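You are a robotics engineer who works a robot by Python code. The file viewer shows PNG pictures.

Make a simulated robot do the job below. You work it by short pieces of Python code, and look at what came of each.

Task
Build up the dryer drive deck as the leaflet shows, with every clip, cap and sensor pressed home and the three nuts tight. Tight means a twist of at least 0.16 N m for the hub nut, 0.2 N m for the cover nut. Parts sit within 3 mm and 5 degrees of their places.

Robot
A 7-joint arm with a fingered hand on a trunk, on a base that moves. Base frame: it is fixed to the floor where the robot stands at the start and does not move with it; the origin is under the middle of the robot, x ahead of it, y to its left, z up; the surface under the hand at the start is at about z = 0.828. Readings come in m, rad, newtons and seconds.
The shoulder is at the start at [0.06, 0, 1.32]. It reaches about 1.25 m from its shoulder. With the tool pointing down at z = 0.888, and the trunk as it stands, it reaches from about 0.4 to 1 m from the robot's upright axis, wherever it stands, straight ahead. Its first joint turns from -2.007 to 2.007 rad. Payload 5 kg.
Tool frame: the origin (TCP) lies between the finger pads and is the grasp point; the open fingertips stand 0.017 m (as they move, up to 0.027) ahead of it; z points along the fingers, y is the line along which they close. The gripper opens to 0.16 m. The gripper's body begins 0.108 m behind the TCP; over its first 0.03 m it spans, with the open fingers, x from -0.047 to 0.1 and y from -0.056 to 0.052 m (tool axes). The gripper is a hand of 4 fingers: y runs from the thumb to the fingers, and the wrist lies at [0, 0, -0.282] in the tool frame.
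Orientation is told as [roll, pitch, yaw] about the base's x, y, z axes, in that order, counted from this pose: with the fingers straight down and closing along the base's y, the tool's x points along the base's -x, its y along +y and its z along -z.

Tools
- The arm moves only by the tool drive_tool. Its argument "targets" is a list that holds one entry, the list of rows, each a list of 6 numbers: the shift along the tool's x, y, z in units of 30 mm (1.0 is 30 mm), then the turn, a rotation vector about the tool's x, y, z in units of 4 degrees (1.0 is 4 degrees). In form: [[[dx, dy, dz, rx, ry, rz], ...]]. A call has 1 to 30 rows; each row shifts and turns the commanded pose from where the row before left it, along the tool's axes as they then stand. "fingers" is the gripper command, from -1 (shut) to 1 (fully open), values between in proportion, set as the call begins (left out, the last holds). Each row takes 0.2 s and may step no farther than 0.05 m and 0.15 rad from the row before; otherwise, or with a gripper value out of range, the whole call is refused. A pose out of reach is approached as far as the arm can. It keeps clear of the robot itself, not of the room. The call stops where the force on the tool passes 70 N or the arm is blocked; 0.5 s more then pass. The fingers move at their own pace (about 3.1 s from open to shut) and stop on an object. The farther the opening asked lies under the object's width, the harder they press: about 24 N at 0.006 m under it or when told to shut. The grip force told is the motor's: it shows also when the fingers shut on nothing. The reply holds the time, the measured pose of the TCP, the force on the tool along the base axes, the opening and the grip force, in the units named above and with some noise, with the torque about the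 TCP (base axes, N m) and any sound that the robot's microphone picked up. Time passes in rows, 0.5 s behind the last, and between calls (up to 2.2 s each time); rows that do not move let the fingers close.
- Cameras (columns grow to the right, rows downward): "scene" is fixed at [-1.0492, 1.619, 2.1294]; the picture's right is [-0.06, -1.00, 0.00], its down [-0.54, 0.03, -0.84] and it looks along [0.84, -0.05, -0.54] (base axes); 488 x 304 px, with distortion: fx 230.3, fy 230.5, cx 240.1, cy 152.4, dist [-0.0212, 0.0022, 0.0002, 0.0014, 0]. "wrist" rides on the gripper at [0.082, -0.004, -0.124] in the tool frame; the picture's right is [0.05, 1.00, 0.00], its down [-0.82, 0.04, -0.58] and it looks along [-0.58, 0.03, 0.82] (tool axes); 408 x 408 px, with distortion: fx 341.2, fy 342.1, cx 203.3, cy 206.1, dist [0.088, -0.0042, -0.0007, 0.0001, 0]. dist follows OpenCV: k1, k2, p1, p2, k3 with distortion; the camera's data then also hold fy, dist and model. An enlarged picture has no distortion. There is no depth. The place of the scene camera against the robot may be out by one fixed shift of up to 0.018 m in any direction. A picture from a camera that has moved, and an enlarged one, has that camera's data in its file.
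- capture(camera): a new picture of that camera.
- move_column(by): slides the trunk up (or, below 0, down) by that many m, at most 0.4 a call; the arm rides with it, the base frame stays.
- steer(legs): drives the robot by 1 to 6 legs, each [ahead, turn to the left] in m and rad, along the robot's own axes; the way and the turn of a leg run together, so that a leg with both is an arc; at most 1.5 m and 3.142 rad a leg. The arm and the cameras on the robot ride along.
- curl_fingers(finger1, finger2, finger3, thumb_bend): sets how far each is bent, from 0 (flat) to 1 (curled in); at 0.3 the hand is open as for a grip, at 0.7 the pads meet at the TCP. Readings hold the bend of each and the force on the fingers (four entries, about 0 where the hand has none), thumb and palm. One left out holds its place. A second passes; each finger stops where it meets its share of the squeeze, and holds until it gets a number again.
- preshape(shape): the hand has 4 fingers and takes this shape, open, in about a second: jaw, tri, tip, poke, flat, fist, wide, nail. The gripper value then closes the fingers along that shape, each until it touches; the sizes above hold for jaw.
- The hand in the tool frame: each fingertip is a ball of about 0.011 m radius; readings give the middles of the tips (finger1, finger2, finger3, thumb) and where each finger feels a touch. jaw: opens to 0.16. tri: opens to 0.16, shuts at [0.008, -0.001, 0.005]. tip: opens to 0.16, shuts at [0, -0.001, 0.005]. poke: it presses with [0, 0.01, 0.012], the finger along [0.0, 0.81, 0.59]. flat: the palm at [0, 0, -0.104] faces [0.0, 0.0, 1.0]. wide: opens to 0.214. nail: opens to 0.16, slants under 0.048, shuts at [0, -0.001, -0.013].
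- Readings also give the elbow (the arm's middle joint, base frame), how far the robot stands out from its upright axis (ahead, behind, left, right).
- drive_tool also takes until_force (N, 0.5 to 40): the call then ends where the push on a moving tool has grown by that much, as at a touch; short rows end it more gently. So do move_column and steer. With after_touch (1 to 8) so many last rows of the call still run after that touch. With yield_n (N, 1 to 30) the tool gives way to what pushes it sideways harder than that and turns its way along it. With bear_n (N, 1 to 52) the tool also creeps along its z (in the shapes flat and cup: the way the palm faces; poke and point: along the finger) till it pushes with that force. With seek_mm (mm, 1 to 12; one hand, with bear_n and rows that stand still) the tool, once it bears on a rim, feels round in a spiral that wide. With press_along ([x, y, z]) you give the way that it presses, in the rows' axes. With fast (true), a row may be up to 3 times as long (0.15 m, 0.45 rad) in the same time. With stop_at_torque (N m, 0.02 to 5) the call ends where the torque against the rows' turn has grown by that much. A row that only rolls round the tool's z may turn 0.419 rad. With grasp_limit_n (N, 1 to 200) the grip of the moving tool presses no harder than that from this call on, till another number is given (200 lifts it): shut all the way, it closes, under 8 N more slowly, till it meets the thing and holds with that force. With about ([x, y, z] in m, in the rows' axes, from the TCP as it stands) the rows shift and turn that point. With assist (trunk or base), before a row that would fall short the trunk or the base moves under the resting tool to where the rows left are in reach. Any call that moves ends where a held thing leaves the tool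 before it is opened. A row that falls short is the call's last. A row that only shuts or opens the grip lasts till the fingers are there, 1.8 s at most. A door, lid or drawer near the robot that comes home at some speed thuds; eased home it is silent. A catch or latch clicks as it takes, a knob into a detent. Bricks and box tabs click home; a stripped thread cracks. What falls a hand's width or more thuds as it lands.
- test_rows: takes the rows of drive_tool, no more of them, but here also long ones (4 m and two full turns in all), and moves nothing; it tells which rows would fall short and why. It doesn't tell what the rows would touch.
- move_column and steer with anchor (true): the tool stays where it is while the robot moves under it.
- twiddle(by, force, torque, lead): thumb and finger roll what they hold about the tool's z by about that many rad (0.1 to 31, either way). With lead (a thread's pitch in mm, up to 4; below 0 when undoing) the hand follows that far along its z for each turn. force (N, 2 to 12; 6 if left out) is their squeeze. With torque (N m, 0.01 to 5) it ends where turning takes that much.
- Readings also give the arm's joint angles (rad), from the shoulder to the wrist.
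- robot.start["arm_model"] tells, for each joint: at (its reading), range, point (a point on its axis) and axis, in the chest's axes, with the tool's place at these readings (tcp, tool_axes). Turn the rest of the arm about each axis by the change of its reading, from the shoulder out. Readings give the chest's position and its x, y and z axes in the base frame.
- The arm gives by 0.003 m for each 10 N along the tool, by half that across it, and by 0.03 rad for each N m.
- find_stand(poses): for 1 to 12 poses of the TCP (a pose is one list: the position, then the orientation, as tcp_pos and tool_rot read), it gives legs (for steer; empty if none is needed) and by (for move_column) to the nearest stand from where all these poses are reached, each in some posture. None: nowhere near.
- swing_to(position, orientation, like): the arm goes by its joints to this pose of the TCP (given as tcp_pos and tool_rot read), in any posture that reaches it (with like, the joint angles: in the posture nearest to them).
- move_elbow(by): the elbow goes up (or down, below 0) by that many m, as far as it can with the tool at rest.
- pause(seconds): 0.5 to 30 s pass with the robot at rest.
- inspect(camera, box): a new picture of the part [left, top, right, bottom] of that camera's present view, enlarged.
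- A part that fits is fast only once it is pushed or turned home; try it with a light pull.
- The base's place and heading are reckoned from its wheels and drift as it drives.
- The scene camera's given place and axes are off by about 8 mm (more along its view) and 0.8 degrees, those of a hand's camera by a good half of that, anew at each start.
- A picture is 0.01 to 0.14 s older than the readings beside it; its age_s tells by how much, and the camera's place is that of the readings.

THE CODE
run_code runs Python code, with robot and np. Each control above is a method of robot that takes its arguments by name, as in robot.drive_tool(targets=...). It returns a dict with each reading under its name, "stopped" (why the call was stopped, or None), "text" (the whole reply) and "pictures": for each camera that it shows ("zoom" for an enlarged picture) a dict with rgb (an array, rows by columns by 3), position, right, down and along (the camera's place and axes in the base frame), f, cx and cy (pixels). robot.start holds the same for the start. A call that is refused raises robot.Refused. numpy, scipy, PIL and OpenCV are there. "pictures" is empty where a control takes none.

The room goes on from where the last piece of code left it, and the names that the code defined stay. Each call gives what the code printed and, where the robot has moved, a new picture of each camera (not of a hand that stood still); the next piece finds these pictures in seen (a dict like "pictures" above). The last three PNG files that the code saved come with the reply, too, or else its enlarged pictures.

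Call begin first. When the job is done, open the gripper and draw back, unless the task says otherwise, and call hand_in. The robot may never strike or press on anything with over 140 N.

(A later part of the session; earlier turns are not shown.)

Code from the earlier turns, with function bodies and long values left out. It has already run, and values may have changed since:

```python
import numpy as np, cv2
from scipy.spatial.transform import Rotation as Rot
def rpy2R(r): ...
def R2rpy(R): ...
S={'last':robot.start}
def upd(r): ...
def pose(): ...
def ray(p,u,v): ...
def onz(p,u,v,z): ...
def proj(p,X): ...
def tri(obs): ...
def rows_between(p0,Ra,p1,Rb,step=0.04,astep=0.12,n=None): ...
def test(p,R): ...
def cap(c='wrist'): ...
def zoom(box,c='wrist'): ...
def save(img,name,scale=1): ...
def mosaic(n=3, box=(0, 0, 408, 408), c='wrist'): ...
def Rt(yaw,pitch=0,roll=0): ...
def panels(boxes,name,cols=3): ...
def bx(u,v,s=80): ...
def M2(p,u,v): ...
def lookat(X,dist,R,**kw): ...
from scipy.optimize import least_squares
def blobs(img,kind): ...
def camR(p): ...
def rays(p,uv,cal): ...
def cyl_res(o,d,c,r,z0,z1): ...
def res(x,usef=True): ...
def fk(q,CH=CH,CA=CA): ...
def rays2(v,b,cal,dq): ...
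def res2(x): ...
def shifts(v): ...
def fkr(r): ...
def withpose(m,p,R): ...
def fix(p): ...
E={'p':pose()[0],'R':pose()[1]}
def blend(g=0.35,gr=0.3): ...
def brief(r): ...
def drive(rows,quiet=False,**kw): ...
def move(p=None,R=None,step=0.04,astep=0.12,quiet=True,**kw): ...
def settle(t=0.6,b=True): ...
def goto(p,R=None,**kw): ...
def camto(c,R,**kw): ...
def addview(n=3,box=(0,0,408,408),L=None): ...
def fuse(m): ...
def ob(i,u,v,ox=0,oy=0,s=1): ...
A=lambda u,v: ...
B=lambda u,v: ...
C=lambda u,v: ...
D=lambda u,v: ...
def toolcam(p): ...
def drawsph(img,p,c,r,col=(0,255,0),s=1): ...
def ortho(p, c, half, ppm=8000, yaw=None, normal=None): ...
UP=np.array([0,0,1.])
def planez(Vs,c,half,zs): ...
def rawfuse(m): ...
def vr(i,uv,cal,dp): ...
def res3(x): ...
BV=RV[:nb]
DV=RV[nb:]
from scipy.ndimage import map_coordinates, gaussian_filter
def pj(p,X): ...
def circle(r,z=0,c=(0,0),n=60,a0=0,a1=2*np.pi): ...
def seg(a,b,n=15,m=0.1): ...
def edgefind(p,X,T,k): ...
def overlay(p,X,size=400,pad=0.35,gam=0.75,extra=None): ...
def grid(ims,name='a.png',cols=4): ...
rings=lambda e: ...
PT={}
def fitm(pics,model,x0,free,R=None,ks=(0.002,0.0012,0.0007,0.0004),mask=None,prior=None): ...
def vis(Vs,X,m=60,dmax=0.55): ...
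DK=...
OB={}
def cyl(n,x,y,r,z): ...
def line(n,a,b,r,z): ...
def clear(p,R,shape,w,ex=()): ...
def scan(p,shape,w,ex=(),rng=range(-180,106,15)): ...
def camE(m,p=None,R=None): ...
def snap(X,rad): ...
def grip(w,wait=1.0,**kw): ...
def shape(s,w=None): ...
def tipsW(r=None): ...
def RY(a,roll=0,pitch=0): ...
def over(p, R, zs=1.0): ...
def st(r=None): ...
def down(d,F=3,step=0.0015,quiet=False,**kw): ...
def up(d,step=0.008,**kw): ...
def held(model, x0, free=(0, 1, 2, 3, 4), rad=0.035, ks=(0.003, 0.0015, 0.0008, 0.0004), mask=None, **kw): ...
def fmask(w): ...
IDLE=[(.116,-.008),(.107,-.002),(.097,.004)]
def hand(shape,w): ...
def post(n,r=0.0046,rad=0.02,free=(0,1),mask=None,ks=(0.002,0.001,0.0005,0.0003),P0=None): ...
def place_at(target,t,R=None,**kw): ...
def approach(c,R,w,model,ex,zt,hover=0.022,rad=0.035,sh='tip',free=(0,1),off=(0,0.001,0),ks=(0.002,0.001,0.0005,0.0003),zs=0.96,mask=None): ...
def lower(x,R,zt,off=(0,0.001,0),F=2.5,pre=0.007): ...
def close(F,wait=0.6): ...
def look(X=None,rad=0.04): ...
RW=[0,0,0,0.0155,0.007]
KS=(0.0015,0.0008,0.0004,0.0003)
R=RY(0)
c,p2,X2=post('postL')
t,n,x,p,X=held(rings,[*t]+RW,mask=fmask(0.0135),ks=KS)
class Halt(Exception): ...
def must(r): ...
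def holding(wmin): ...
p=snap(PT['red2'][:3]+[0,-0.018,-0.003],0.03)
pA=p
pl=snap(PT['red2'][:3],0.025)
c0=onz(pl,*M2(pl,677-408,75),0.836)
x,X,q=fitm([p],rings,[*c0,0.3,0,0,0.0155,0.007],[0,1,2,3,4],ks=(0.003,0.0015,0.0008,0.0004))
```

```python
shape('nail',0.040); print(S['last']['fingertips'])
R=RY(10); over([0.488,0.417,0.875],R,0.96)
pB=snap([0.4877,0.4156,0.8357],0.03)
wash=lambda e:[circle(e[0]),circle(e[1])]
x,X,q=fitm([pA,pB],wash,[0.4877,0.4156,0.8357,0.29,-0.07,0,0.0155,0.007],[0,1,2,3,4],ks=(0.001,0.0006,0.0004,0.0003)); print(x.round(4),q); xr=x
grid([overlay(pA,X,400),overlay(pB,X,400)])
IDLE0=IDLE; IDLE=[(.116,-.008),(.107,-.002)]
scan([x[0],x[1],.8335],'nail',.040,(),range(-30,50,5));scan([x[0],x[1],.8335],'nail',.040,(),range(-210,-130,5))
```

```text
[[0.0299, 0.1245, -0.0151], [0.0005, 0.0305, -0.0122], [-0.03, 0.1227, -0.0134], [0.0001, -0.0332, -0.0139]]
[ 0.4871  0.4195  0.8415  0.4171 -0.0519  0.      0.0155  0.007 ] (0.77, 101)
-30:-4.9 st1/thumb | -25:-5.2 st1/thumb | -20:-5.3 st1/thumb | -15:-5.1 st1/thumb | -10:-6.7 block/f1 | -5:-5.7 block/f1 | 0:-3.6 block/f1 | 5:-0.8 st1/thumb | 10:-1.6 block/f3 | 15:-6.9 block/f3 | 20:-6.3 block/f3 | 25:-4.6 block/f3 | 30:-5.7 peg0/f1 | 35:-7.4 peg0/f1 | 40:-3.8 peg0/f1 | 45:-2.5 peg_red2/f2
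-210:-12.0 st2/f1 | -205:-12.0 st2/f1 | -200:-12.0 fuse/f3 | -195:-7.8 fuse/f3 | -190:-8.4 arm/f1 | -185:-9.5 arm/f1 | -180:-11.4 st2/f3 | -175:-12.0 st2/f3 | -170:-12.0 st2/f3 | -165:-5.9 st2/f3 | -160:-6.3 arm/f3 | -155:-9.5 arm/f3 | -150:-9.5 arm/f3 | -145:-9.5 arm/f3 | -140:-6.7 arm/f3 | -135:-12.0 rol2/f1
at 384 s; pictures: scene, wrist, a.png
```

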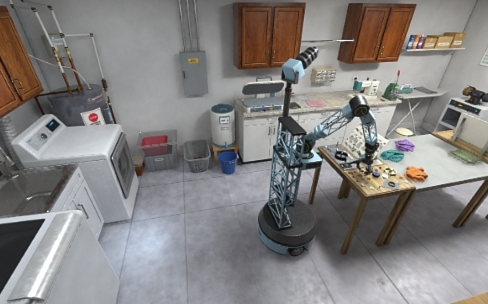

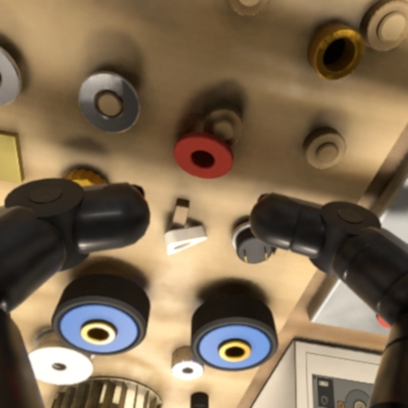

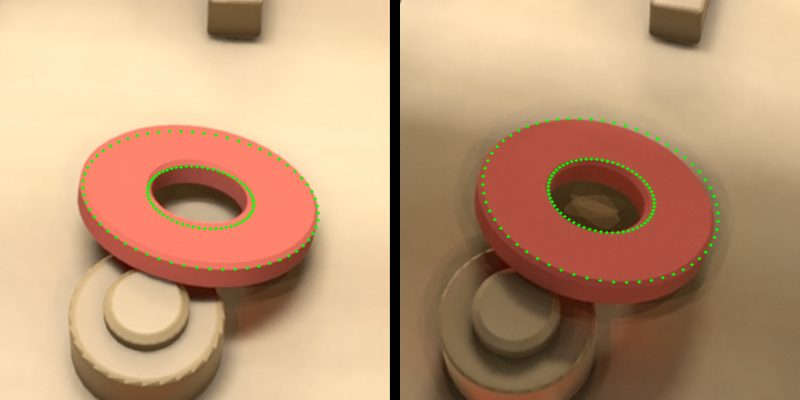

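```python
x,X,q=fitm([pB],wash,[0.4877,0.4156,0.8357,0.29,-0.07,0,0.0155,0.007],[0,1,3,4],ks=(0.0015,0.0008,0.0004,0.0003)); print(x.round(4),q); xr=x
ims=[overlay(pB,X,408)]
R=RY(7,roll=2.5)
print(clear(np.array([x[0],x[1],.8335]),R,'nail',.04))
P=np.array([x[0],x[1]+0.0005,0.0])+R@[0,0.0005,0]
goto([P[0],P[1],0.85],R,step=0.01)
r=down(0.017,2.5,step=0.001); st(); print(r['fingertips'])
ims.append(look(x[:3],0.05)); grid(ims)
```

```text
[ 0.4885  0.4169  0.8357  0.3949 -0.0684  0.      0.0155  0.007 ] (0.82, 77)
(1.3, 'st1', 'thumb')
t 389.8 pos [0.4894, 0.4177, 0.8331] rot [0.042, 0.0, -1.324] F [-0.4, -0.7, 0.1] T [0.0, -0.02, -0.01] w 0.0395 g 0.0  
  w 0.0395 g 0.0 ff [0.0, 0.0, 0.0, 0.0, 0.0, 0.0] tips [0.0005, 0.0305, -0.0122] [0.0001, -0.0332, -0.0139] F [-0.4, -0.7, 0.1] touch None tcp [0.4894, 0.4177, 0.8331]
[[0.0299, 0.1245, -0.0151], [0.0005, 0.0305, -0.0122], [-0.03, 0.1227, -0.0134], [0.0001, -0.0332, -0.0139]]
at 390 s; pictures: scene, wrist, a.png
```

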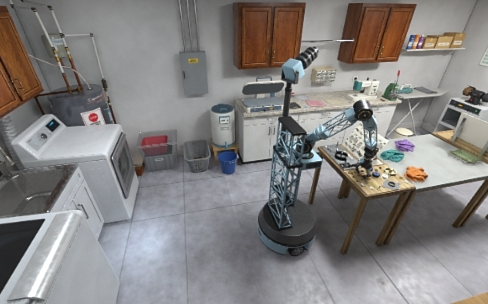

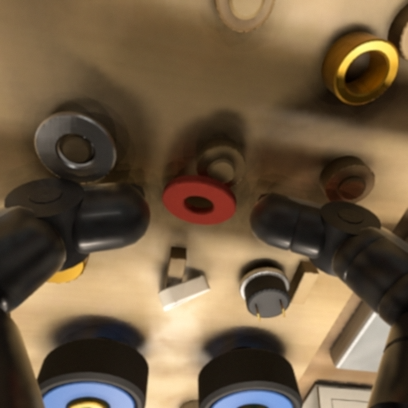

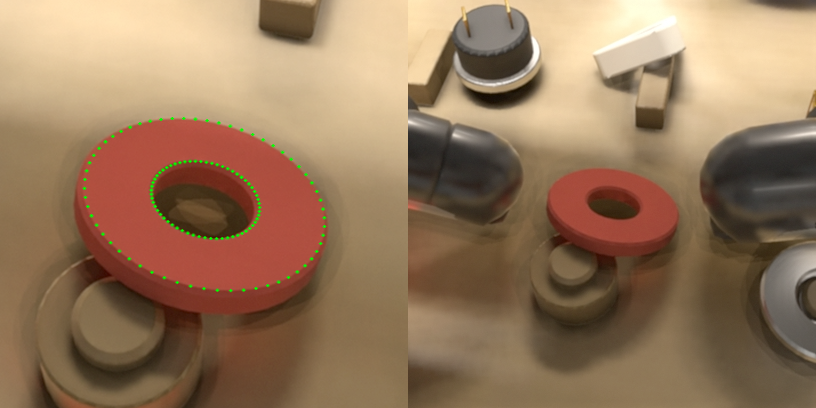

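```python
pC=snap(xr[:3],0.03)
x,X,q=fitm([pC],wash,[*xr[:5],0,0.0155,0.007],[0,1,2,3,4],ks=(0.001,0.0006,0.0004,0.0003)); print(x.round(4),q,E['R'].T@(x[:3]-E['p']))
ims=[overlay(pC,X,408)]
r=down(0.003,2,step=0.0007); st()
close(3,1.5); print(S['last']['fingertips'],S['last']['bend'])
ims.append(look(x[:3],0.035)); grid(ims)
```

```text
[ 0.4876  0.4172  0.8369  0.4059 -0.0763  0.      0.0155  0.007 ] (0.96, 97) [ 1.25579335e-06 -1.20794606e-03 -3.97793047e-03]
t 391.0 pos [0.4902, 0.4187, 0.8304] rot [0.042, 0.0, -1.324] F [-0.3, -0.2, -0.3] T [-0.01, 0.02, 0.02] w 0.0395 g 0.1  
  w 0.0395 g 0.1 ff [0.0, 0.0, 0.1, 0.1, 0.0, 0.0] tips [0.0005, 0.0305, -0.0122] [0.0001, -0.0332, -0.0139] F [-0.3, -0.2, -0.3] touch None tcp [0.4902, 0.4187, 0.8304]
  w 0.0218 g 3.5 ff [0.8, 2.7, 0.5, 0.1, 3.1, 0.0] tips [0.0002, 0.0201, -0.0117] [0.0, -0.0273, -0.0131] F [-0.24, -0.11, 2.39] touch [[0.0298, 0.115, 0.0045], [-0.0002, 0.012, -0.0094], [-0.0302, 0.1136, 0.0045], [0.0022, -0.018, -0.002]] tcp [0.4897, 0.4195, 0.8318]
[[0.0304, 0.111, -0.0036], [0.0002, 0.0201, -0.0117], [-0.0295, 0.1131, -0.0055], [0.0, -0.0273, -0.0131]] [0.13, 0.71, 0.11, 0.53]
at 394 s; pictures: scene, wrist, a.png
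```

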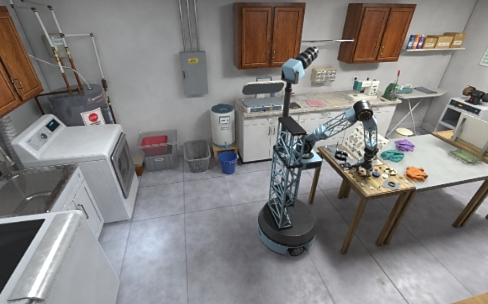

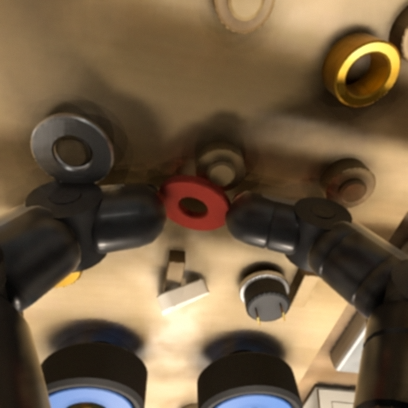

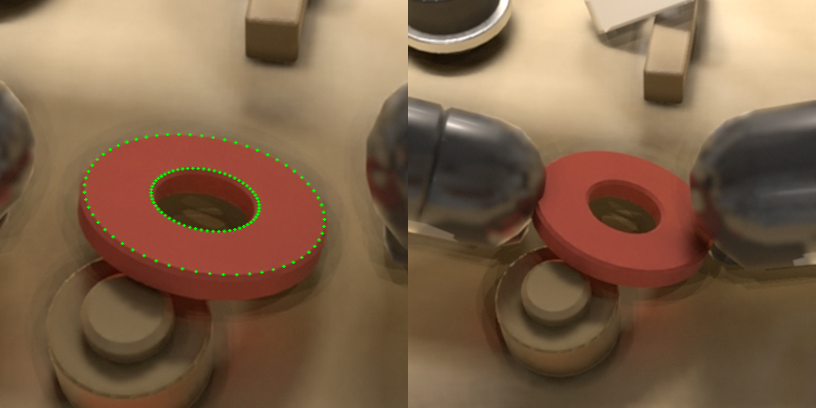

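```python
r=up(0.008,0.002); r=settle(0.5,False); st(); ims=[look(rad=0.035)]
holding(0.015)
r=must(up(0.012,0.003)); r=settle(0.5,False); st()
t,n,x,p,X=held(rings,[0,-0.003,-0.006,0.3,-0.25,0,0.0155,0.007],ks=(0.003,0.002,0.001,0.0005,0.0003),mask=fmask(0.0125))
ims.append(overlay(p,X,408,0.3)); grid(ims)
```

```text
w 0.0217 g 2.6 ff [0.0, 2.6, 0.0, 0.0, 2.9, 0.1] tips [0.0002, 0.0201, -0.0117] [0.0, -0.0273, -0.0131] F [-0.42, 0.2, 0.08] touch [None, [0.0, 0.0119, -0.0089], None, [0.0021, -0.0172, -0.0018]] tcp [0.4902, 0.4183, 0.8388]
  w 0.0217 g 3.1 ff [0.1, 2.6, 0.1, 0.1, 2.9, 0.1] tips [0.0002, 0.0201, -0.0117] [0.0, -0.0273, -0.0131] F [-0.1, -0.04, -0.3] touch [None, [0.0002, 0.0119, -0.0085], None, [0.0025, -0.0187, -0.0013]] tcp [0.4906, 0.4189, 0.8502]
  held at [ 0.72 -3.65 -6.96] normal(tool) [-0.282 -0.215 -0.935] tilt deg 20.8 (0.92, 77)
at 398 s; pictures: scene, wrist, a.png
```

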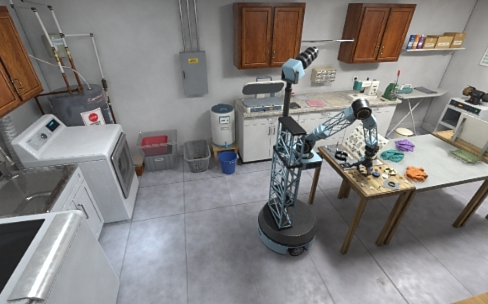

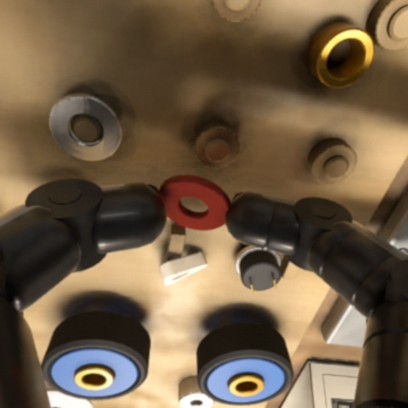

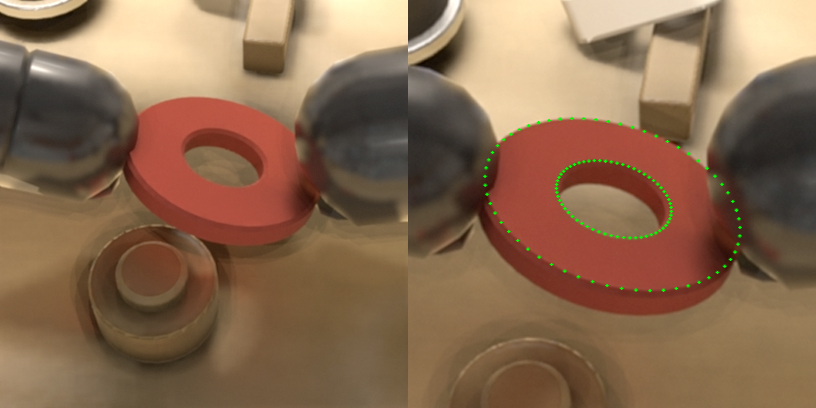

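```python
def levelR(R,n):
    a=R@n; ax=np.cross(a,UP); s_=np.linalg.norm(ax)
    return R if s_<1e-9 else Rot.from_rotvec(ax/s_*np.arctan2(s_,a[2])).as_matrix()@R
def carry(p,R,zs=0.95,wmin=0.01,step=0.025,astep=0.08):
    if E['p'][2]<zs-0.005: must(move([*E['p'][:2],zs],step=0.015)); holding(wmin)
    must(move([p[0],p[1],max(zs,p[2])],R,step=step,astep=astep)); holding(wmin)
    must(goto(np.array(p,float),R,step=0.015)); holding(wmin)
def heldT(model,t,n,ex,yaw=0,free=(0,1,2,3,4),**kw):
    a=E['R']@n; ax=np.cross(UP,a); s_=np.linalg.norm(ax); rv=ax/max(s_,1e-9)*np.arctan2(s_,a[2])
    return held(model,[*t,rv[0],rv[1],yaw,*ex],free=free,**kw)
R=levelR(RY(0),n); print(np.degrees(R2rpy(R)))
Pp=DK['postL']+[0,0,0.04]-R@t
print(clear(DK['postL']+[0,0,-0.04]-R@t,R,'nail',0.04,('DpostL',)))
carry(Pp,R); st()
t,n,x,p,X=heldT(rings,t,n,RW[3:],mask=fmask(0.0125),ks=KS)
c,p2,X2=post('postL',0.0043)
grid([overlay(p,X,408,0.3),overlay(p2,X2,408,1)])
```

```text
[-12.95301731 -16.38843009 -80.77612048]
(71.9, 'leaflet', 'f2')
  w 0.0217 g 3.0 ff [0.1, 2.7, 0.0, 0.0, 2.6, 0.0] tips [0.0002, 0.0201, -0.0117] [-0.0001, -0.0264, -0.0128] F [0.0, 0.0, 0.11] touch [None, [-0.0008, 0.0122, -0.0095], None, [0.0007, -0.0183, -0.0007]] tcp [1.0053, 0.4034, 0.9236]
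  held at [-6.9  -3.39  4.91] normal(tool) [-0.158 -0.224 -0.962] tilt deg 15.9 (0.67, 45)
   postL off [-0.37 -2.58  0.  ] (0.86, 28)
at 407 s; pictures: scene, wrist, a.png
```

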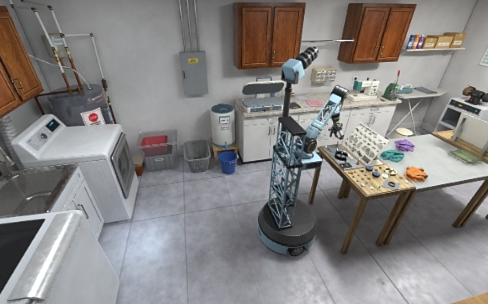

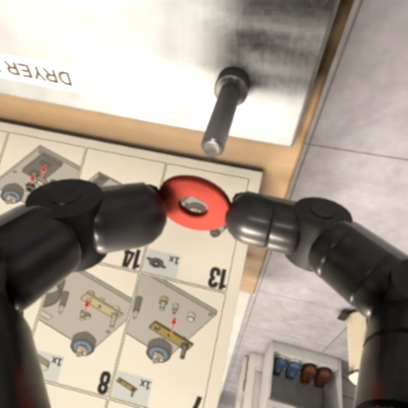

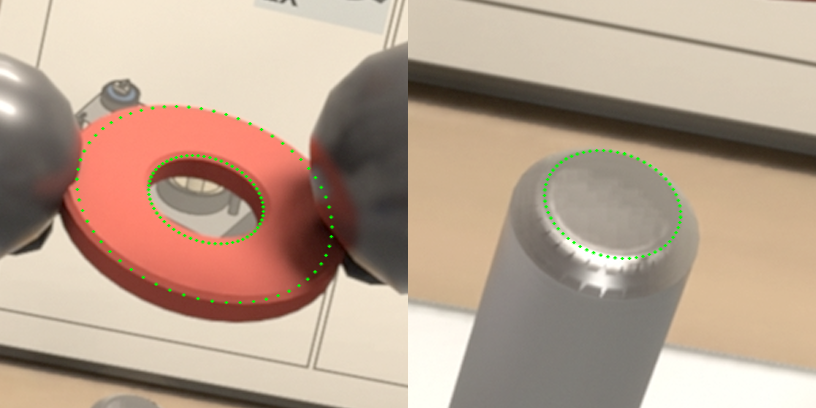

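```python
def revpts(p,x,spec,R=None):
    # spec: list of (kind, [(r,z),...]) ; kind: 'solid' (convex silhouette), 'hole', 'ring', 'near','far'; returns fixed parametrisation
    M=Rot.from_rotvec([x[3],x[4],0]).as_matrix(); out=[]; N=72; th=np.linspace(0,2*np.pi,N,endpoint=False)
    cl=M.T@(p['position']-x[:3]); az=np.arctan2(cl[1],cl[0]); D=np.hypot(cl[0],cl[1])
    for k,(kind,prof) in enumerate(spec):
        ringsW=[np.c_[r*np.cos(th),r*np.sin(th),np.full(N,z)]@M.T+x[:3] for r,z in prof]; us=[pj(p,a).astype(np.float32) for a in ringsW]
        if kind.startswith('solid'):
            hull=cv2.convexHull(np.vstack(us))
            for j,u in enumerate(us):
                if kind=='solidtop' and j==len(us)-1: continue
                if kind=='solidbot' and j==0: continue
                for a,q in zip(th,u):
                    if cv2.pointPolygonTest(hull,(float(q[0]),float(q[1])),True)<0.05: out.append((k,j,j,0,a,0))
            for j in range(len(prof)-1):
                if abs(prof[j][0]-prof[j+1][0])<1e-6 and abs(prof[j][1]-prof[j+1][1])>0.004 and D>prof[j][0]*1.5:
                    for sg in(-1,1):
                        for t_ in np.linspace(.08,.92,16): out.append((k,j,j+1,t_,az+sg*np.arccos(prof[j][0]/D),1))
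        elif kind=='hole':
            for j,u in enumerate(us):
                for a,q in zip(th,u):
                    if all(cv2.pointPolygonTest(u2,(float(q[0]),float(q[1])),True)>0 for i,u2 in enumerate(us) if i!=j): out.append((k,j,j,0,a,0))
        else:
            for a in th:
                if kind=='ring' or(kind=='near')==(np.cos(a-az)>0) and abs(np.cos(a-az))>0.2: out.append((k,0,0,0,a,0))
    return out
def revX(x,spec,par):
    M=Rot.from_rotvec([x[3],x[4],0]).as_matrix()
    if not par: return np.zeros((0,3)),np.zeros((0,3))
    a=np.array([spec[k][1][j] for k,j,_,_,_,_ in par]);b=np.array([spec[k][1][j] for k,_,j,_,_,_ in par]);P=np.array([q[3:] for q in par])
    rz=a+(b-a)*P[:,:1];th=P[:,1]
    X=np.c_[rz[:,0]*np.cos(th),rz[:,0]*np.sin(th),rz[:,1]];T=np.where(P[:,2:]>0,[[0,0,1.]],np.c_[-np.sin(th),np.cos(th),0*th])
    return X@M.T+x[:3],T@M.T
def fitrev(pics,specf,x0,free,ks=(0.0015,0.0008,0.0005,0.0003),mask=None,pri=None):
    # x=[x,y,z,rx,ry,extra...]
    x=np.array(x0,float);free=list(free);xi=x.copy();lim=np.array([0.6 if i in(3,4) else 0.012 for i in free])
    sf=specf if callable(specf) else (lambda e:specf)
    for k in ks:
        pars=[revpts(p,x,sf(x[5:])) for p in pics];Ed=[]
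        for p,par in zip(pics,pars):
            X,T=revX(x,sf(x[5:]),par);e,n,w,m=edgefind(p,X,T,k)
            Ed.append((e,n,w*(mask(p,X) if mask else 1),m))
        def f(q):
            y=x.copy();y[free]=q;sp=sf(y[5:])
            o=np.concatenate([((pj(p,revX(y,sp,par)[0])-e)*n).sum(1)*w/m*1000 for p,par,(e,n,w,m) in zip(pics,pars,Ed)])
            return np.r_[o,np.repeat(np.atleast_1d(pri(y))*0.03,20)] if pri else o
        s=least_squares(f,np.clip(x[free],xi[free]-lim*.999,xi[free]+lim*.999),bounds=(xi[free]-lim,xi[free]+lim),loss='cauchy',f_scale=max(k*200,0.07),x_scale=[0.05 if i in(3,4) else 0.001 for i in free],max_nfev=50);x[free]=s.x
    w=np.concatenate([e[2] for e in Ed]);rs=np.abs(s.fun[:len(w)])[w>0.3]
    return x,[revX(x,sf(x[5:]),par)[0] for par in pars],(round(float(np.mean(rs<0.12)),2) if len(rs) else 0,len(rs))
postf=lambda e:[('solidtop',[(e[0]-e[1],0),(e[0],-e[1]),(e[0],-0.035)]),('near',[(e[0]-e[1],0)]),('near',[(e[0],-e[1])])]
ims=[]
for nme in('postR','postL'):
    Vs=vis(DV,DK[nme],60,0.47); x,Xs,q=fitrev(Vs,postf,[*DK[nme],0,0,0.006,0.0018],[0,1,2,5,6]); print(nme,x.round(4),q); ims.append(overlay(Vs[0],Xs[0],400,0.1))
x,Xs,q=fitrev([p2],postf,[*c,0,0,0.006,0.0018],[0,1,2,6]); print(x.round(4),q); ims.append(overlay(p2,Xs[0][:],400,0.0))
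washf=lambda e:[('solid',[(e[0]-e[3],0),(e[0],-e[3]),(e[0],-e[2]+e[3]),(e[0]-e[3],-e[2])]),('hole',[(e[1]+e[3],0),(e[1],-e[3]),(e[1],-e[2]+e[3]),(e[1]+e[3],-e[2])])]
t=np.array([0.72,-3.65,-6.96])/1000;n=np.array([-0.282,-0.215,-0.935])
x,Xs,q=fitrev([p],washf,[*(E['p']+E['R']@t),0,0,0.016,0.0065,0.003,0.0005],[0,1,2,3,4,6,7],mask=fmask(0.0125)); print(x.round(4),q,E['R'].T@(x[:3]-E['p'])); ims.append(overlay(p,Xs[0],400,0.1))
grid(ims)
```

```text
postR [0.6552 0.3602 0.8914 0.     0.     0.0058 0.0012] (0.62, 354)
postL [1.0019 0.405  0.8918 0.     0.     0.0059 0.0013] (0.68, 343)
[1.0016 0.4025 0.8909 0.     0.     0.006  0.0013] (0.99, 97)
[ 1.0019e+00  4.0480e-01  9.3110e-01 -8.2000e-03 -1.1000e-02  1.6000e-02
  6.5000e-03  3.7000e-03  5.0000e-04] (0.93, 91) [ 0.00040464 -0.00359568 -0.00647205]
at 407 s; pictures: a.png
```

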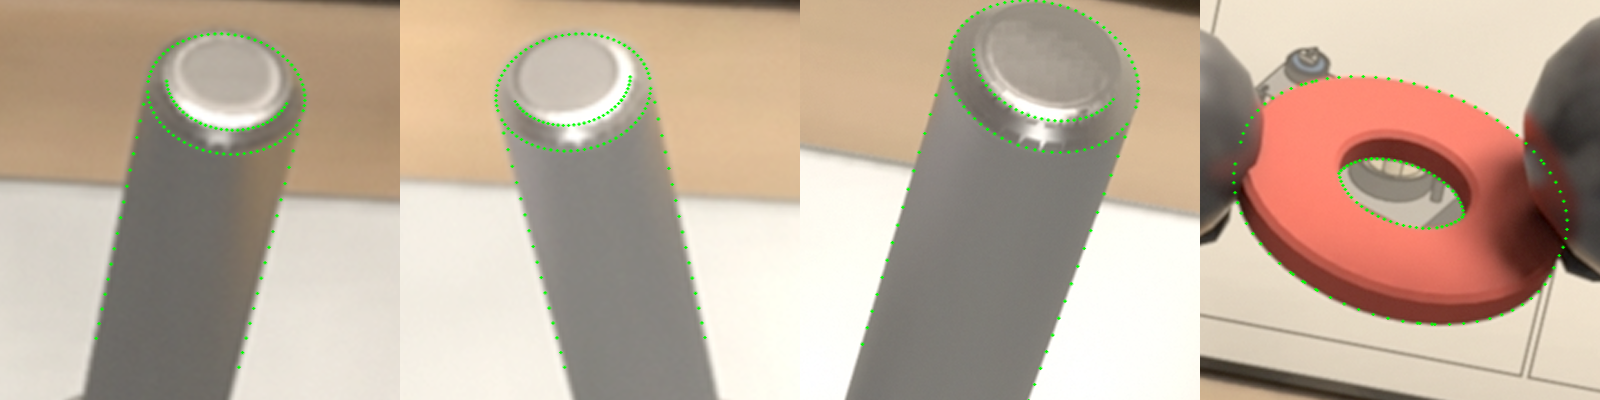

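```python
t=E['R'].T@(x[:3]-E['p'])
POST=postf([0.006,0.0014])
def post(n,spec=None,rad=0.025,free=(0,1),mask=None,ks=(0.002,0.001,0.0005,0.0003),P0=None,dz=-0.008):
    P0=DK[n] if P0 is None else np.array(P0)
    p=snap(P0+[0,0,dz],rad); x,Xs,q=fitrev([p],spec or POST,[*P0,0,0],free,ks=ks,mask=mask); print('  ',n,'off',((x[:3]-DK[n])*1000).round(2),q); return x[:3],p,Xs[0]
DK['postL'][2]=DK['postR'][2]=0.8916
c=np.array([1.0015,0.403,0.8916])
must(place_at([c[0],c[1],0.915],t,step=0.01))
c,p2,X2=post('postL',P0=c); ims=[overlay(p2,X2,408,0.1)]
must(place_at([c[0],c[1],0.899],t,step=0.006)); holding(0.015)
ims.append(look(c,0.03))
r=down(0.014,2,step=0.001); st(); ims.append(look(c,0.03)); grid(ims)
```

```text
postL off [-0.09 -2.    0.  ] (0.87, 55)
t 414.7 pos [1.0046, 0.403, 0.8784] rot [-0.23, -0.288, -1.411] F [0.2, -0.2, 0.5] T [0.01, 0.03, 0.02] w 0.0215 g 3.0  
   > touch: [-, [0.0001, 0.013, -0.0093], -, [0.0011, -0.0183, -0.0028]]
  w 0.0215 g 3.0 ff [0.0, 3.1, 0.1, 0.0, 3.1, 0.0] tips [0.0, 0.0196, -0.0114] [-0.0001, -0.0264, -0.0128] F [0.2, -0.2, 0.5] touch [None, [0.0001, 0.013, -0.0093], None, [0.0011, -0.0183, -0.0028]] tcp [1.0046, 0.403, 0.8784]
at 415 s; pictures: scene, wrist, a.png
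```

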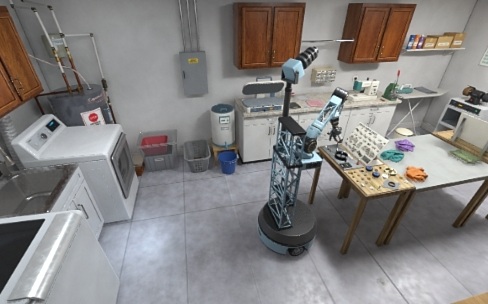

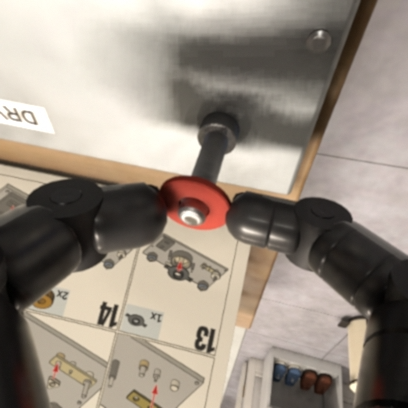

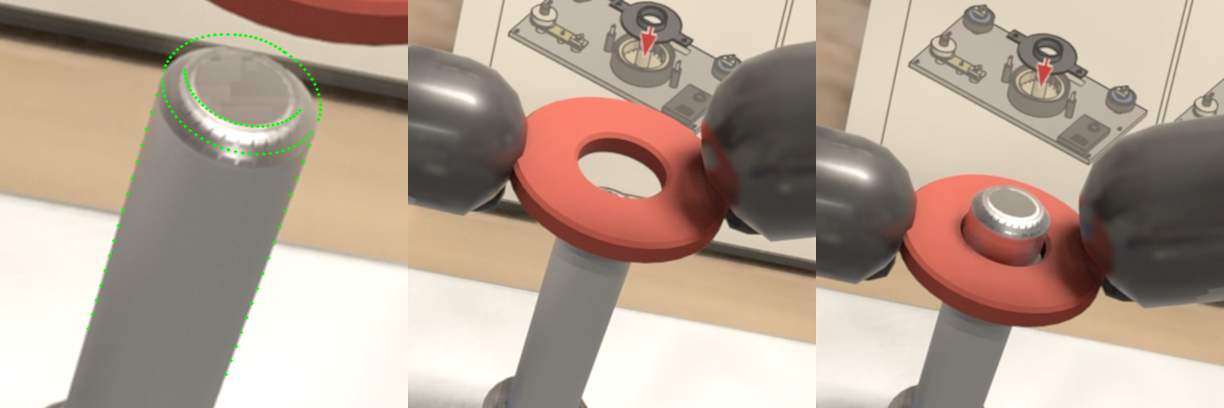

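```python
r=down(0.035,2,step=0.002); st()
grip(0.044,1.0); up(0.07,0.015); settle(); cyl('DpostL',*DK['postL'][:2],.016,.846)
ims=[look([*c[:2],0.85],0.04)]
over([0.6,0.40,0.96],RY(0),0.97); shape('tip',0.075); IDLE=IDLE0
for n_ in('rol1','rol2'): print(n_); scan([*PT[n_][:2],.857],'tip',.072,(n_,'peg_'+n_),range(-180,106,15))
print('postR');scan([*DK['postR'][:2],.868],'tip',.072,('DpostR',),range(-30,20,5))
grid(ims)
```

```text
t 418.6 pos [1.0045, 0.402, 0.8436] rot [-0.23, -0.288, -1.411] F [-0.5, -0.5, 0.1] T [0.02, -0.02, 0.02] w 0.0214 g 3.4  
   > touch: [-, [0.0003, 0.0121, -0.0089], -, [0.0011, -0.0183, -0.0018]]
  w 0.0214 g 3.4 ff [0.0, 3.1, 0.0, 0.0, 3.2, 0.1] tips [0.0, 0.0196, -0.0114] [-0.0001, -0.0264, -0.0128] F [-0.5, -0.5, 0.1] touch [None, [0.0003, 0.0121, -0.0089], None, [0.0011, -0.0183, -0.0018]] tcp [1.0045, 0.402, 0.8436]
rol1
-180:-11.7 rol2/f1 | -165:-12.0 rol2/f3 | -150:-12.0 rol2/f3 | -135:-2.8 wheel/f1 | -120:-2.1 wheel/f1 | -105:-3.3 wheel/f3 | -90:-1.3 stat/thumb | -75:-0.4 stat/thumb | -60:-9.6 leaflet/f1 | -45:-9.2 leaflet/f1 | -30:-4.1 leaflet/f3 | -15:-9.0 leaflet/f3 | 0:-6.4 DpostR/f1 | 15:-1.8 rol2/thumb | 30:-5.3 DpostR/f3 | 45:-3.8 DpostR/f3 | 60:3.9 hub/thumb | 75:0.6 hub/thumb | 90:-1.5 stat/f2 | 105:-2.9 clipT/f1
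rol2
-180:-5.5 rol1/thumb | -165:-1.8 rol1/thumb | -150:0.7 cover/f3 | -135:-6.6 pul/f1 | -120:-6.3 pul/f1 | -105:-10.0 wheel/f1 | -90:-9.0 wheel/f1 | -75:-9.3 wheel/f3 | -60:-9.0 wheel/f3 | -45:4.9 rol1/f1 | -30:-12.0 rol1/f1 | -15:-12.0 rol1/f1 | 0:-11.7 rol1/f1 | 15:-12.0 rol1/f3 | 30:-12.0 rol1/f3 | 45:-0.3 stat/f3 | 60:-12.0 stat/f3 | 75:-6.5 pul/thumb | 90:-0.9 nut1/f1 | 105:7.9 nut1/f3
postR
-30:-3.9 leaflet/f3 | -25:4.0 leaflet/f3 | -20:12.4 leaflet/f3 | -15:20.2 housing/f1 | -10:10.4 housing/f1 | -5:1.3 housing/f1 | 0:-6.2 housing/f1 | 5:-8.5 housing/f1 | 10:-12.0 housing/f1 | 15:-12.0 housing/f1
at 434 s; pictures: scene, wrist, a.png
```

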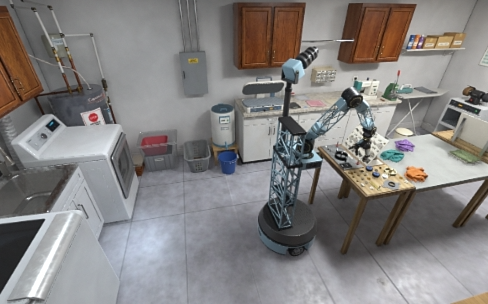

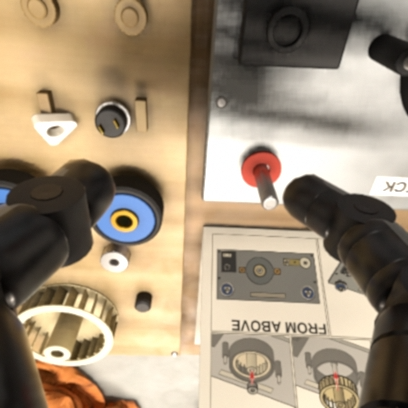

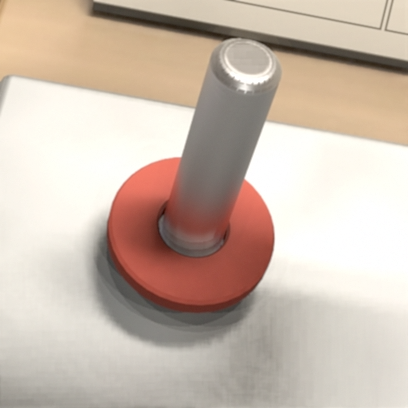

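```python
def coarse(p,X,T,rng=0.003,w=None,flat=True):
    if '_g' not in p: p['_g']=gaussian_filter(np.sqrt(p['rgb'].astype(np.float32)+8)*12,(1,1,0))
    gy,gx=np.gradient(p['_g'],axis=(0,1))
    u=pj(p,X);t=pj(p,X+T*1e-4)-u;t/=np.linalg.norm(t,axis=1)[:,None];n=np.c_[t[:,1],-t[:,0]]
    C=X.mean(0);ppm=p['f']/((C-p['position'])@p['along']);k=int(rng*ppm)+1;g=np.arange(-k,k+1)
    h,w_=gx.shape[:2];U_=np.clip(np.round(u[:,0]).astype(int)[:,None,None]+g[None,None,:],0,w_-1);V_=np.clip(np.round(u[:,1]).astype(int)[:,None,None]+g[None,:,None],0,h-1)
    a=np.linalg.norm(gx[V_,U_]*n[:,0,None,None,None]+gy[V_,U_]*n[:,1,None,None,None],axis=-1)
    b=np.linalg.norm(gx[V_,U_]*t[:,0,None,None,None]+gy[V_,U_]*t[:,1,None,None,None],axis=-1)
    sc=(np.tanh(np.maximum(a-b,0)/5)*(1 if w is None else w[:,None,None])).sum(0);j,i=np.unravel_index(sc.argmax(),sc.shape)
    uc=pj(p,C)[0]+[g[i],g[j]]
    return onz(p,uc[0],uc[1],C[2])-C
def locrev(p,spec,x0,free=(0,1),rng=0.003,mask=None,ks=(0.0005,0.0003,0.0003),pri=None):
    x=np.array(list(x0)+[0]*(5-len(x0)),float);sp=spec(x[5:]) if callable(spec) else spec
    X,T=revX(x,sp,revpts(p,x,sp)); x[:3]+=coarse(p,X,T,rng,mask(p,X) if mask else None)
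    x,Xs,q=fitrev([p],spec,x,free,ks,mask,pri); return x,Xs[0],q
def post(n,spec=None,rad=0.025,free=(0,1),mask=None,P0=None,dz=-0.008,rng=0.003):
    P0=DK[n] if P0 is None else np.array(P0)
    p=snap(P0+[0,0,dz],rad); x,X,q=locrev(p,spec or POST,P0,free,rng,mask); print('  ',n,'off',((x[:3]-DK[n])*1000).round(2),q); return x[:3],p,X
def approach(c,R,w,spec,zt,hover=0.022,rad=0.035,sh='tip',off=(0,0.001,0),zs=0.96,mask=None,dz=0):
    c=np.array(c,float);off=np.array(off)
    if E['p'][2]<zs-0.005: must(move([*E['p'][:2],zs],step=0.03))
    if S['last']['shape']!=sh: shape(sh)
    grip(w,0.5)
    P=c+R@off; must(over([P[0],P[1],zt+hover],R,zs))
    p=snap(c+[0,0,dz],rad); x,X,q=locrev(p,spec,c,mask=mask); print('  off',((x[:3]-c)*1000).round(2),q,'w',S['last']['width'],'q',S['last']['joint angles'])
    return x,p,X,q
def heldR(spec,t,n=(0,0,-1),rad=0.035,mw=0.0125,free=(0,1,2,3,4),rng=0.003,sx=0.001,dz=0):
    t=np.array(t,float);a=E['R']@np.array(n,float); ax=np.cross(UP,a); s_=np.linalg.norm(ax); rv=ax/max(s_,1e-9)*np.arctan2(s_,a[2])
    c=E['p']+E['R']@t;p=snap(c+[0,0,dz],rad)
    x,X,q=locrev(p,spec,[*c,rv[0],rv[1]],free,rng,fmask(mw),ks=(0.001,0.0006,0.0004,0.0003),pri=lambda y:(E['R'].T@(y[:3]-c))[0]/sx)
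    t=E['R'].T@(x[:3]-E['p']); n=E['R'].T@Rot.from_rotvec([x[3],x[4],0]).apply([0,0,1.])
    print('  held at',(t*1000).round(2),'normal(tool)',n.round(3),'tilt deg',np.degrees(np.arccos(-n[2])).round(1),q)
    return t,n,x,p,X
rolf=lambda e:[('solid',[(e[0]-e[3],e[1]),(e[0],e[1]-e[3]),(e[0],e[2]+e[3]),(e[0]-e[3],e[2])]),('ring',[(e[4],e[5])]),('far',[(e[6],0)]),('near',[(e[7],0)])]
x,Xs,q=fitrev(BV,rolf,[*PT['rol2'][:3],0,0,0.030,-0.003,-0.026,0.002,0.0239,-0.003,0.0105,0.0068],[5,6,7,8,9,10],ks=(0.002,0.001,0.0005,0.0003)); print(x.round(4),q)
ims=[overlay(BV[0],Xs[0],408,0.1)]
ROL=rolf(x[5:])
R=RY(60); x,p,X,q=approach(PT['rol1'][:3],R,0.070,ROL,0.857,hover=0.035,rad=0.045,dz=-0.01)
ims.append(overlay(p,X,408,0.1)); grid(ims)
```

```text
[ 0.4657  0.2935  0.865   0.      0.      0.0297 -0.0031 -0.0249  0.0018
  0.0239 -0.0035  0.0105  0.0068] (0.7, 2186)
  off [-0.14 -0.74  0.  ] (0.83, 182) w 0.0706 q [0.745, 0.78, 0.756, 1.868, -0.737, 0.798, -2.194]
at 440 s; pictures: scene, wrist, a.png
```

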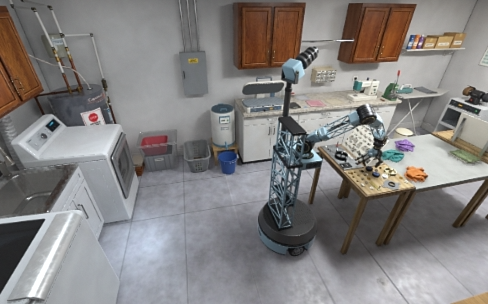

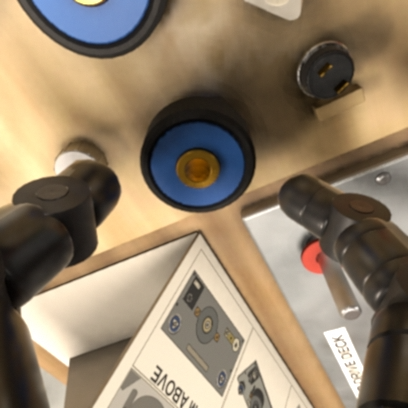

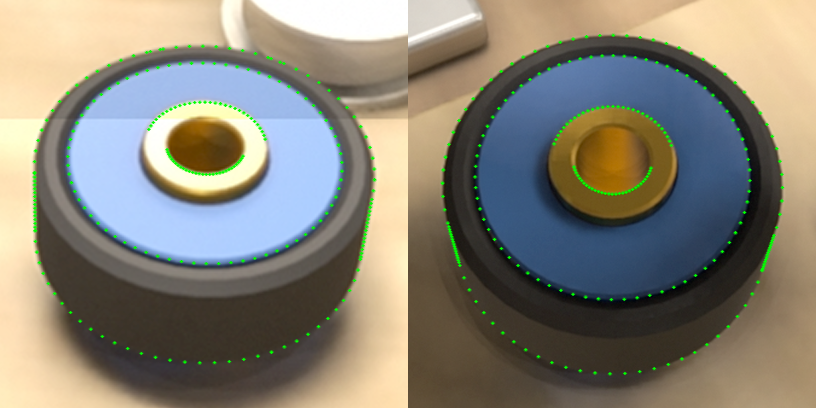

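```python
must(lower(x,R,0.857)); close(10); holding(0.05)
must(up(0.008,0.002)); must(up(0.03,0.008)); settle(); st(); holding(0.05); OB.pop('rol1')
t,n,x,p,X=heldR(ROL,[0,-0.001,-0.008],rad=0.045,mw=0.024,dz=-0.01)
grid([overlay(p,X,500,0.1)])
```

```text
w 0.0706 g 0.1 ff [0.1, 0.0, 0.0, 0.0, 0.0, 0.1] tips [0.0, 0.0462, 0.0057] [-0.0004, -0.0479, 0.0032] F [0.0, 0.4, -0.6] touch None tcp [0.5534, 0.3058, 0.8577]
  w 0.055 g 9.8 ff [0.0, 8.8, 0.0, 0.0, 8.9, 0.0] tips [-0.0004, 0.0375, 0.0062] [0.0003, -0.042, 0.0037] F [-0.36, -0.06, 0.15] touch [None, [-0.0003, 0.0299, 0.0059], None, [-0.0003, -0.0294, 0.0036]] tcp [0.5533, 0.3058, 0.8574]
  w 0.055 g 10.3 ff [0.0, 8.9, 0.1, 0.0, 9.0, 0.1] tips [-0.0004, 0.0375, 0.0062] [0.0003, -0.042, 0.0037] F [0.06, 0.51, -1.1] touch [None, [-0.0001, 0.03, 0.0057], None, [0.0003, -0.0295, 0.0038]] tcp [0.5553, 0.306, 0.8967]
  held at [-0.36 -0.49 -7.83] normal(tool) [ 0.002  0.005 -1.   ] tilt deg 0.3 (0.86, 130)
at 451 s; pictures: scene, wrist, a.png
```

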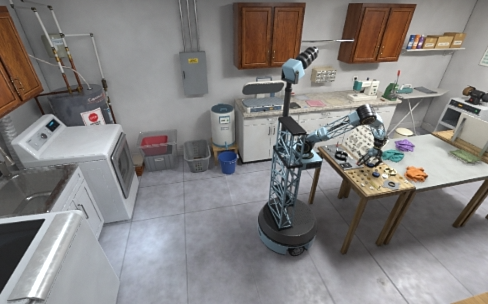

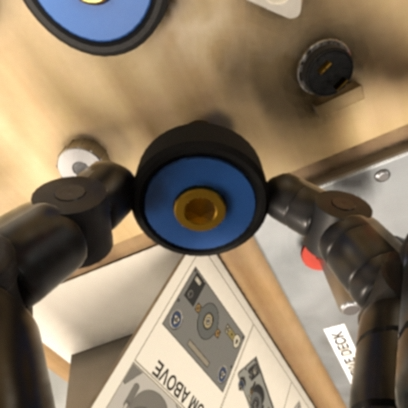

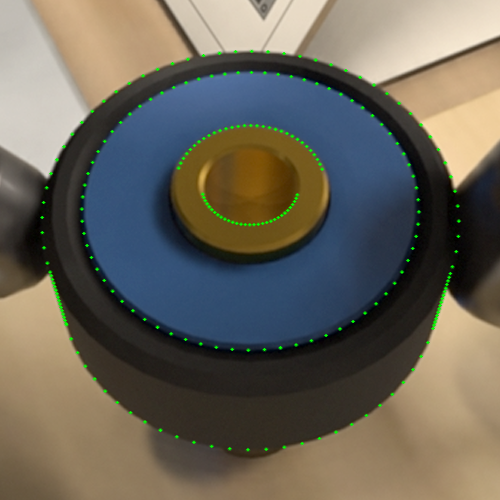

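```python
R=RY(-15); carry([*DK['postR'][:2],0.97],R,0.97,0.05,step=0.04,astep=0.12)
t,n,x,p,X=heldR(ROL,t,n,rad=0.045,mw=0.024,dz=-0.01)
c,p2,X2=post('postR'); ims=[overlay(p2,X2,408,0.1)]
tb=t-n*0.028
must(place_at(c+[0,0,0.003],tb,levelR(R,n),step=0.02))
r=down(0.016,4,step=0.001); st(); print('bottom rel. post top',(E['p']+E['R']@tb-c)*1000)
ims.append(look(rad=0.05)); grid(ims)
```

```text
held at [-0.43 -0.33 -7.83] normal(tool) [ 0.006  0.007 -1.   ] tilt deg 0.5 (0.9, 131)
   postR off [0.45 0.16 0.  ] (0.96, 47)
t 463.3 pos [0.6555, 0.3603, 0.8989] rot [0.009, 0.01, -1.707] F [-0.3, 0.9, -0.2] T [-0.01, 0.0, 0.01] w 0.055 g 9.7  
   > touch: [-, [-0.0006, 0.0297, 0.0058], -, [-0.0017, -0.0293, 0.0037]]
  w 0.055 g 9.7 ff [0.0, 8.9, 0.0, 0.1, 9.1, 0.0] tips [-0.0004, 0.0375, 0.0062] [0.0006, -0.0398, 0.0046] F [-0.3, 0.9, -0.2] touch [None, [-0.0006, 0.0297, 0.0058], None, [-0.0017, -0.0293, 0.0037]] tcp [0.6555, 0.3603, 0.8989]
bottom rel. post top [  0.   0. -13.]
at 463 s; pictures: scene, wrist, a.png
```

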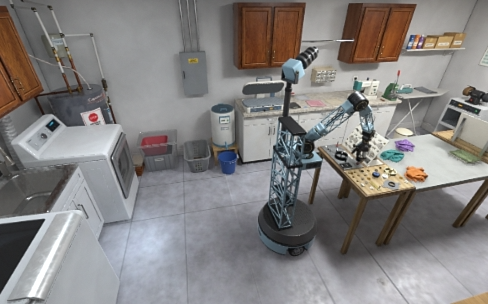

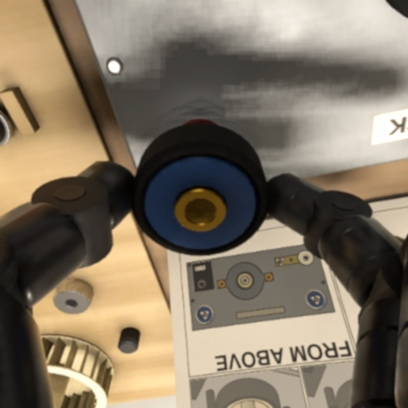

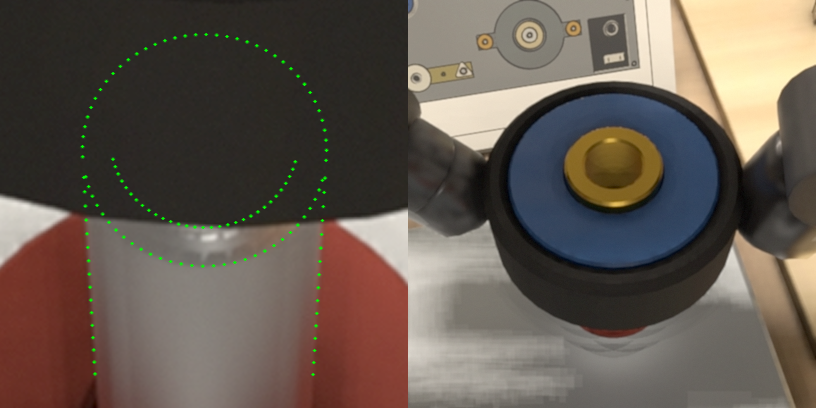

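```python
r=down(0.037,4,step=0.002,quiet=True); st(); print('bottom z',(E['p']+E['R']@tb)[2],r['stopped'])
grip(0.074,1.0); must(up(0.06,0.015)); settle(); cyl('DpostR',*DK['postR'][:2],.0305,.871)
ims=[look([*c[:2],0.87],0.05)]
scan([*PT['rol2'][:2],.857],'tip',.070,('rol2','peg_rol2'),range(-60,106,15))
grid(ims)
```

```text
t 467.8 pos [0.6559, 0.3607, 0.8665] rot [0.01, 0.01, -1.707] F [0.4, 0.7, 1.2] T [0.0, 0.0, 0.03] w 0.0548 g 9.7 STOP stopped in row 19: the force on the tool changed by as much as was asked; the commanded pose now lies on the row's line, as far along as the tool got
   > touch: [-, [-0.0006, 0.0297, 0.0058], -, [-0.001, -0.0295, 0.0041]]
   > stopped in row 19: the force on the tool changed by as much as was asked; the commanded pose now lies on the row's line, as far along as the tool got
  w 0.0548 g 9.7 ff [0.0, 9.6, 0.0, 0.0, 10.0, 0.0] tips [-0.0002, 0.0381, 0.0061] [0.0006, -0.0398, 0.0046] F [0.4, 0.7, 1.2] touch [None, [-0.0006, 0.0297, 0.0058], None, [-0.001, -0.0295, 0.0041]] tcp [0.6559, 0.3607, 0.8665]
bottom z 0.8463285312227982 stopped in row 19: the force on the tool changed by as much as was asked; the commanded pose now lies on the row's line, as far along as the tool got
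-60:-9.0 wheel/f3 | -45:5.9 hub/f1 | -30:-1.1 hub/f3 | -15:0.8 hub/f3 | 0:13.6 peg_rol1/f1 | 15:-5.0 stat/f1 | 30:-12.0 stat/f1 | 45:-0.3 stat/f3 | 60:-12.0 stat/f3 | 75:-5.9 pul/thumb | 90:-0.9 nut1/f1 | 105:7.9 nut1/f3
at 472 s; pictures: scene, wrist, a.png
```

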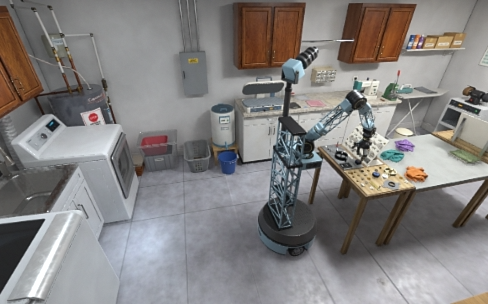

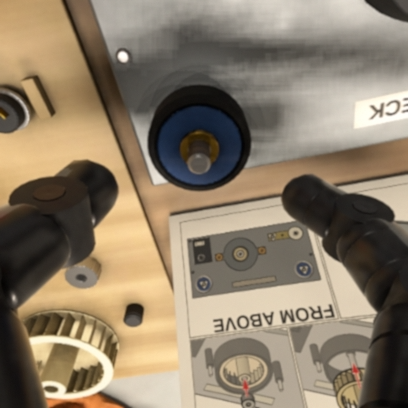

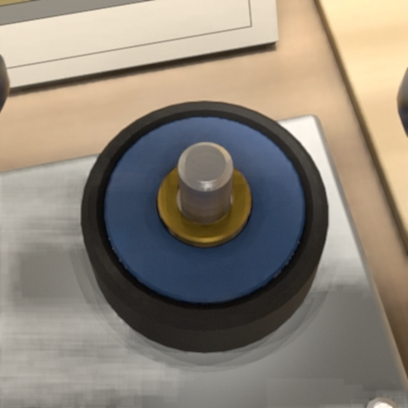

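```python
R=RY(0); x,p,X,q=approach(PT['rol2'][:3],R,0.070,ROL,0.857,hover=0.035,rad=0.045,dz=-0.01)
if q[0]<0.6: grid([overlay(p,X)]); raise Halt('fit')
must(lower(x,R,0.857)); close(10); holding(0.05)
must(up(0.008,0.002)); must(up(0.03,0.008)); settle(); st(); holding(0.05); OB.pop('rol2')
t,n,x,p,X=heldR(ROL,[0,-0.001,-0.008],rad=0.045,mw=0.024,dz=-0.01)
carry([*DK['postL'][:2],0.985],R,0.97,0.05,step=0.04,astep=0.12)
t,n,x,p,X=heldR(ROL,t,n,rad=0.045,mw=0.024,dz=-0.01)
c,p2,X2=post('postL'); grid([overlay(p,X,408,0.1),overlay(p2,X2,408,0.1)])
```

```text
off [-0.29  1.    0.  ] (0.9, 202) w 0.0707 q [0.702, 0.73, 0.52, 1.803, -0.513, 0.744, -1.466]
  w 0.0707 g 0.1 ff [0.0, 0.1, 0.0, 0.1, 0.1, 0.0] tips [0.0004, 0.0455, 0.0066] [-0.0004, -0.0475, 0.0038] F [-0.1, 0.3, 0.5] touch None tcp [0.4653, 0.2942, 0.8575]
  w 0.055 g 9.3 ff [0.0, 8.9, 0.0, 0.0, 8.8, 0.0] tips [-0.0007, 0.0359, 0.0059] [0.0006, -0.0407, 0.0039] F [0.26, -0.28, -0.43] touch [None, [-0.0005, 0.0302, 0.0064], None, [0.0003, -0.0303, 0.0041]] tcp [0.4653, 0.2941, 0.857]
  w 0.055 g 9.7 ff [0.0, 8.7, 0.0, 0.0, 8.8, 0.1] tips [-0.0007, 0.0359, 0.0059] [0.0006, -0.0407, 0.0039] F [0.1, 0.11, -0.79] touch [None, [-0.0003, 0.0303, 0.0055], None, [-0.0005, -0.03, 0.0041]] tcp [0.4672, 0.2937, 0.8947]
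  held at [-0.43 -0.41 -8.48] normal(tool) [ 0.004 -0.001 -1.   ] tilt deg 0.2 (0.88, 142)
  held at [-0.87 -0.41 -8.29] normal(tool) [ 0.003 -0.003 -1.   ] tilt deg 0.2 (0.93, 148)
   postL off [ 1.43 -0.9   0.  ] (0.97, 71)
at 495 s; pictures: scene, wrist, a.png
```

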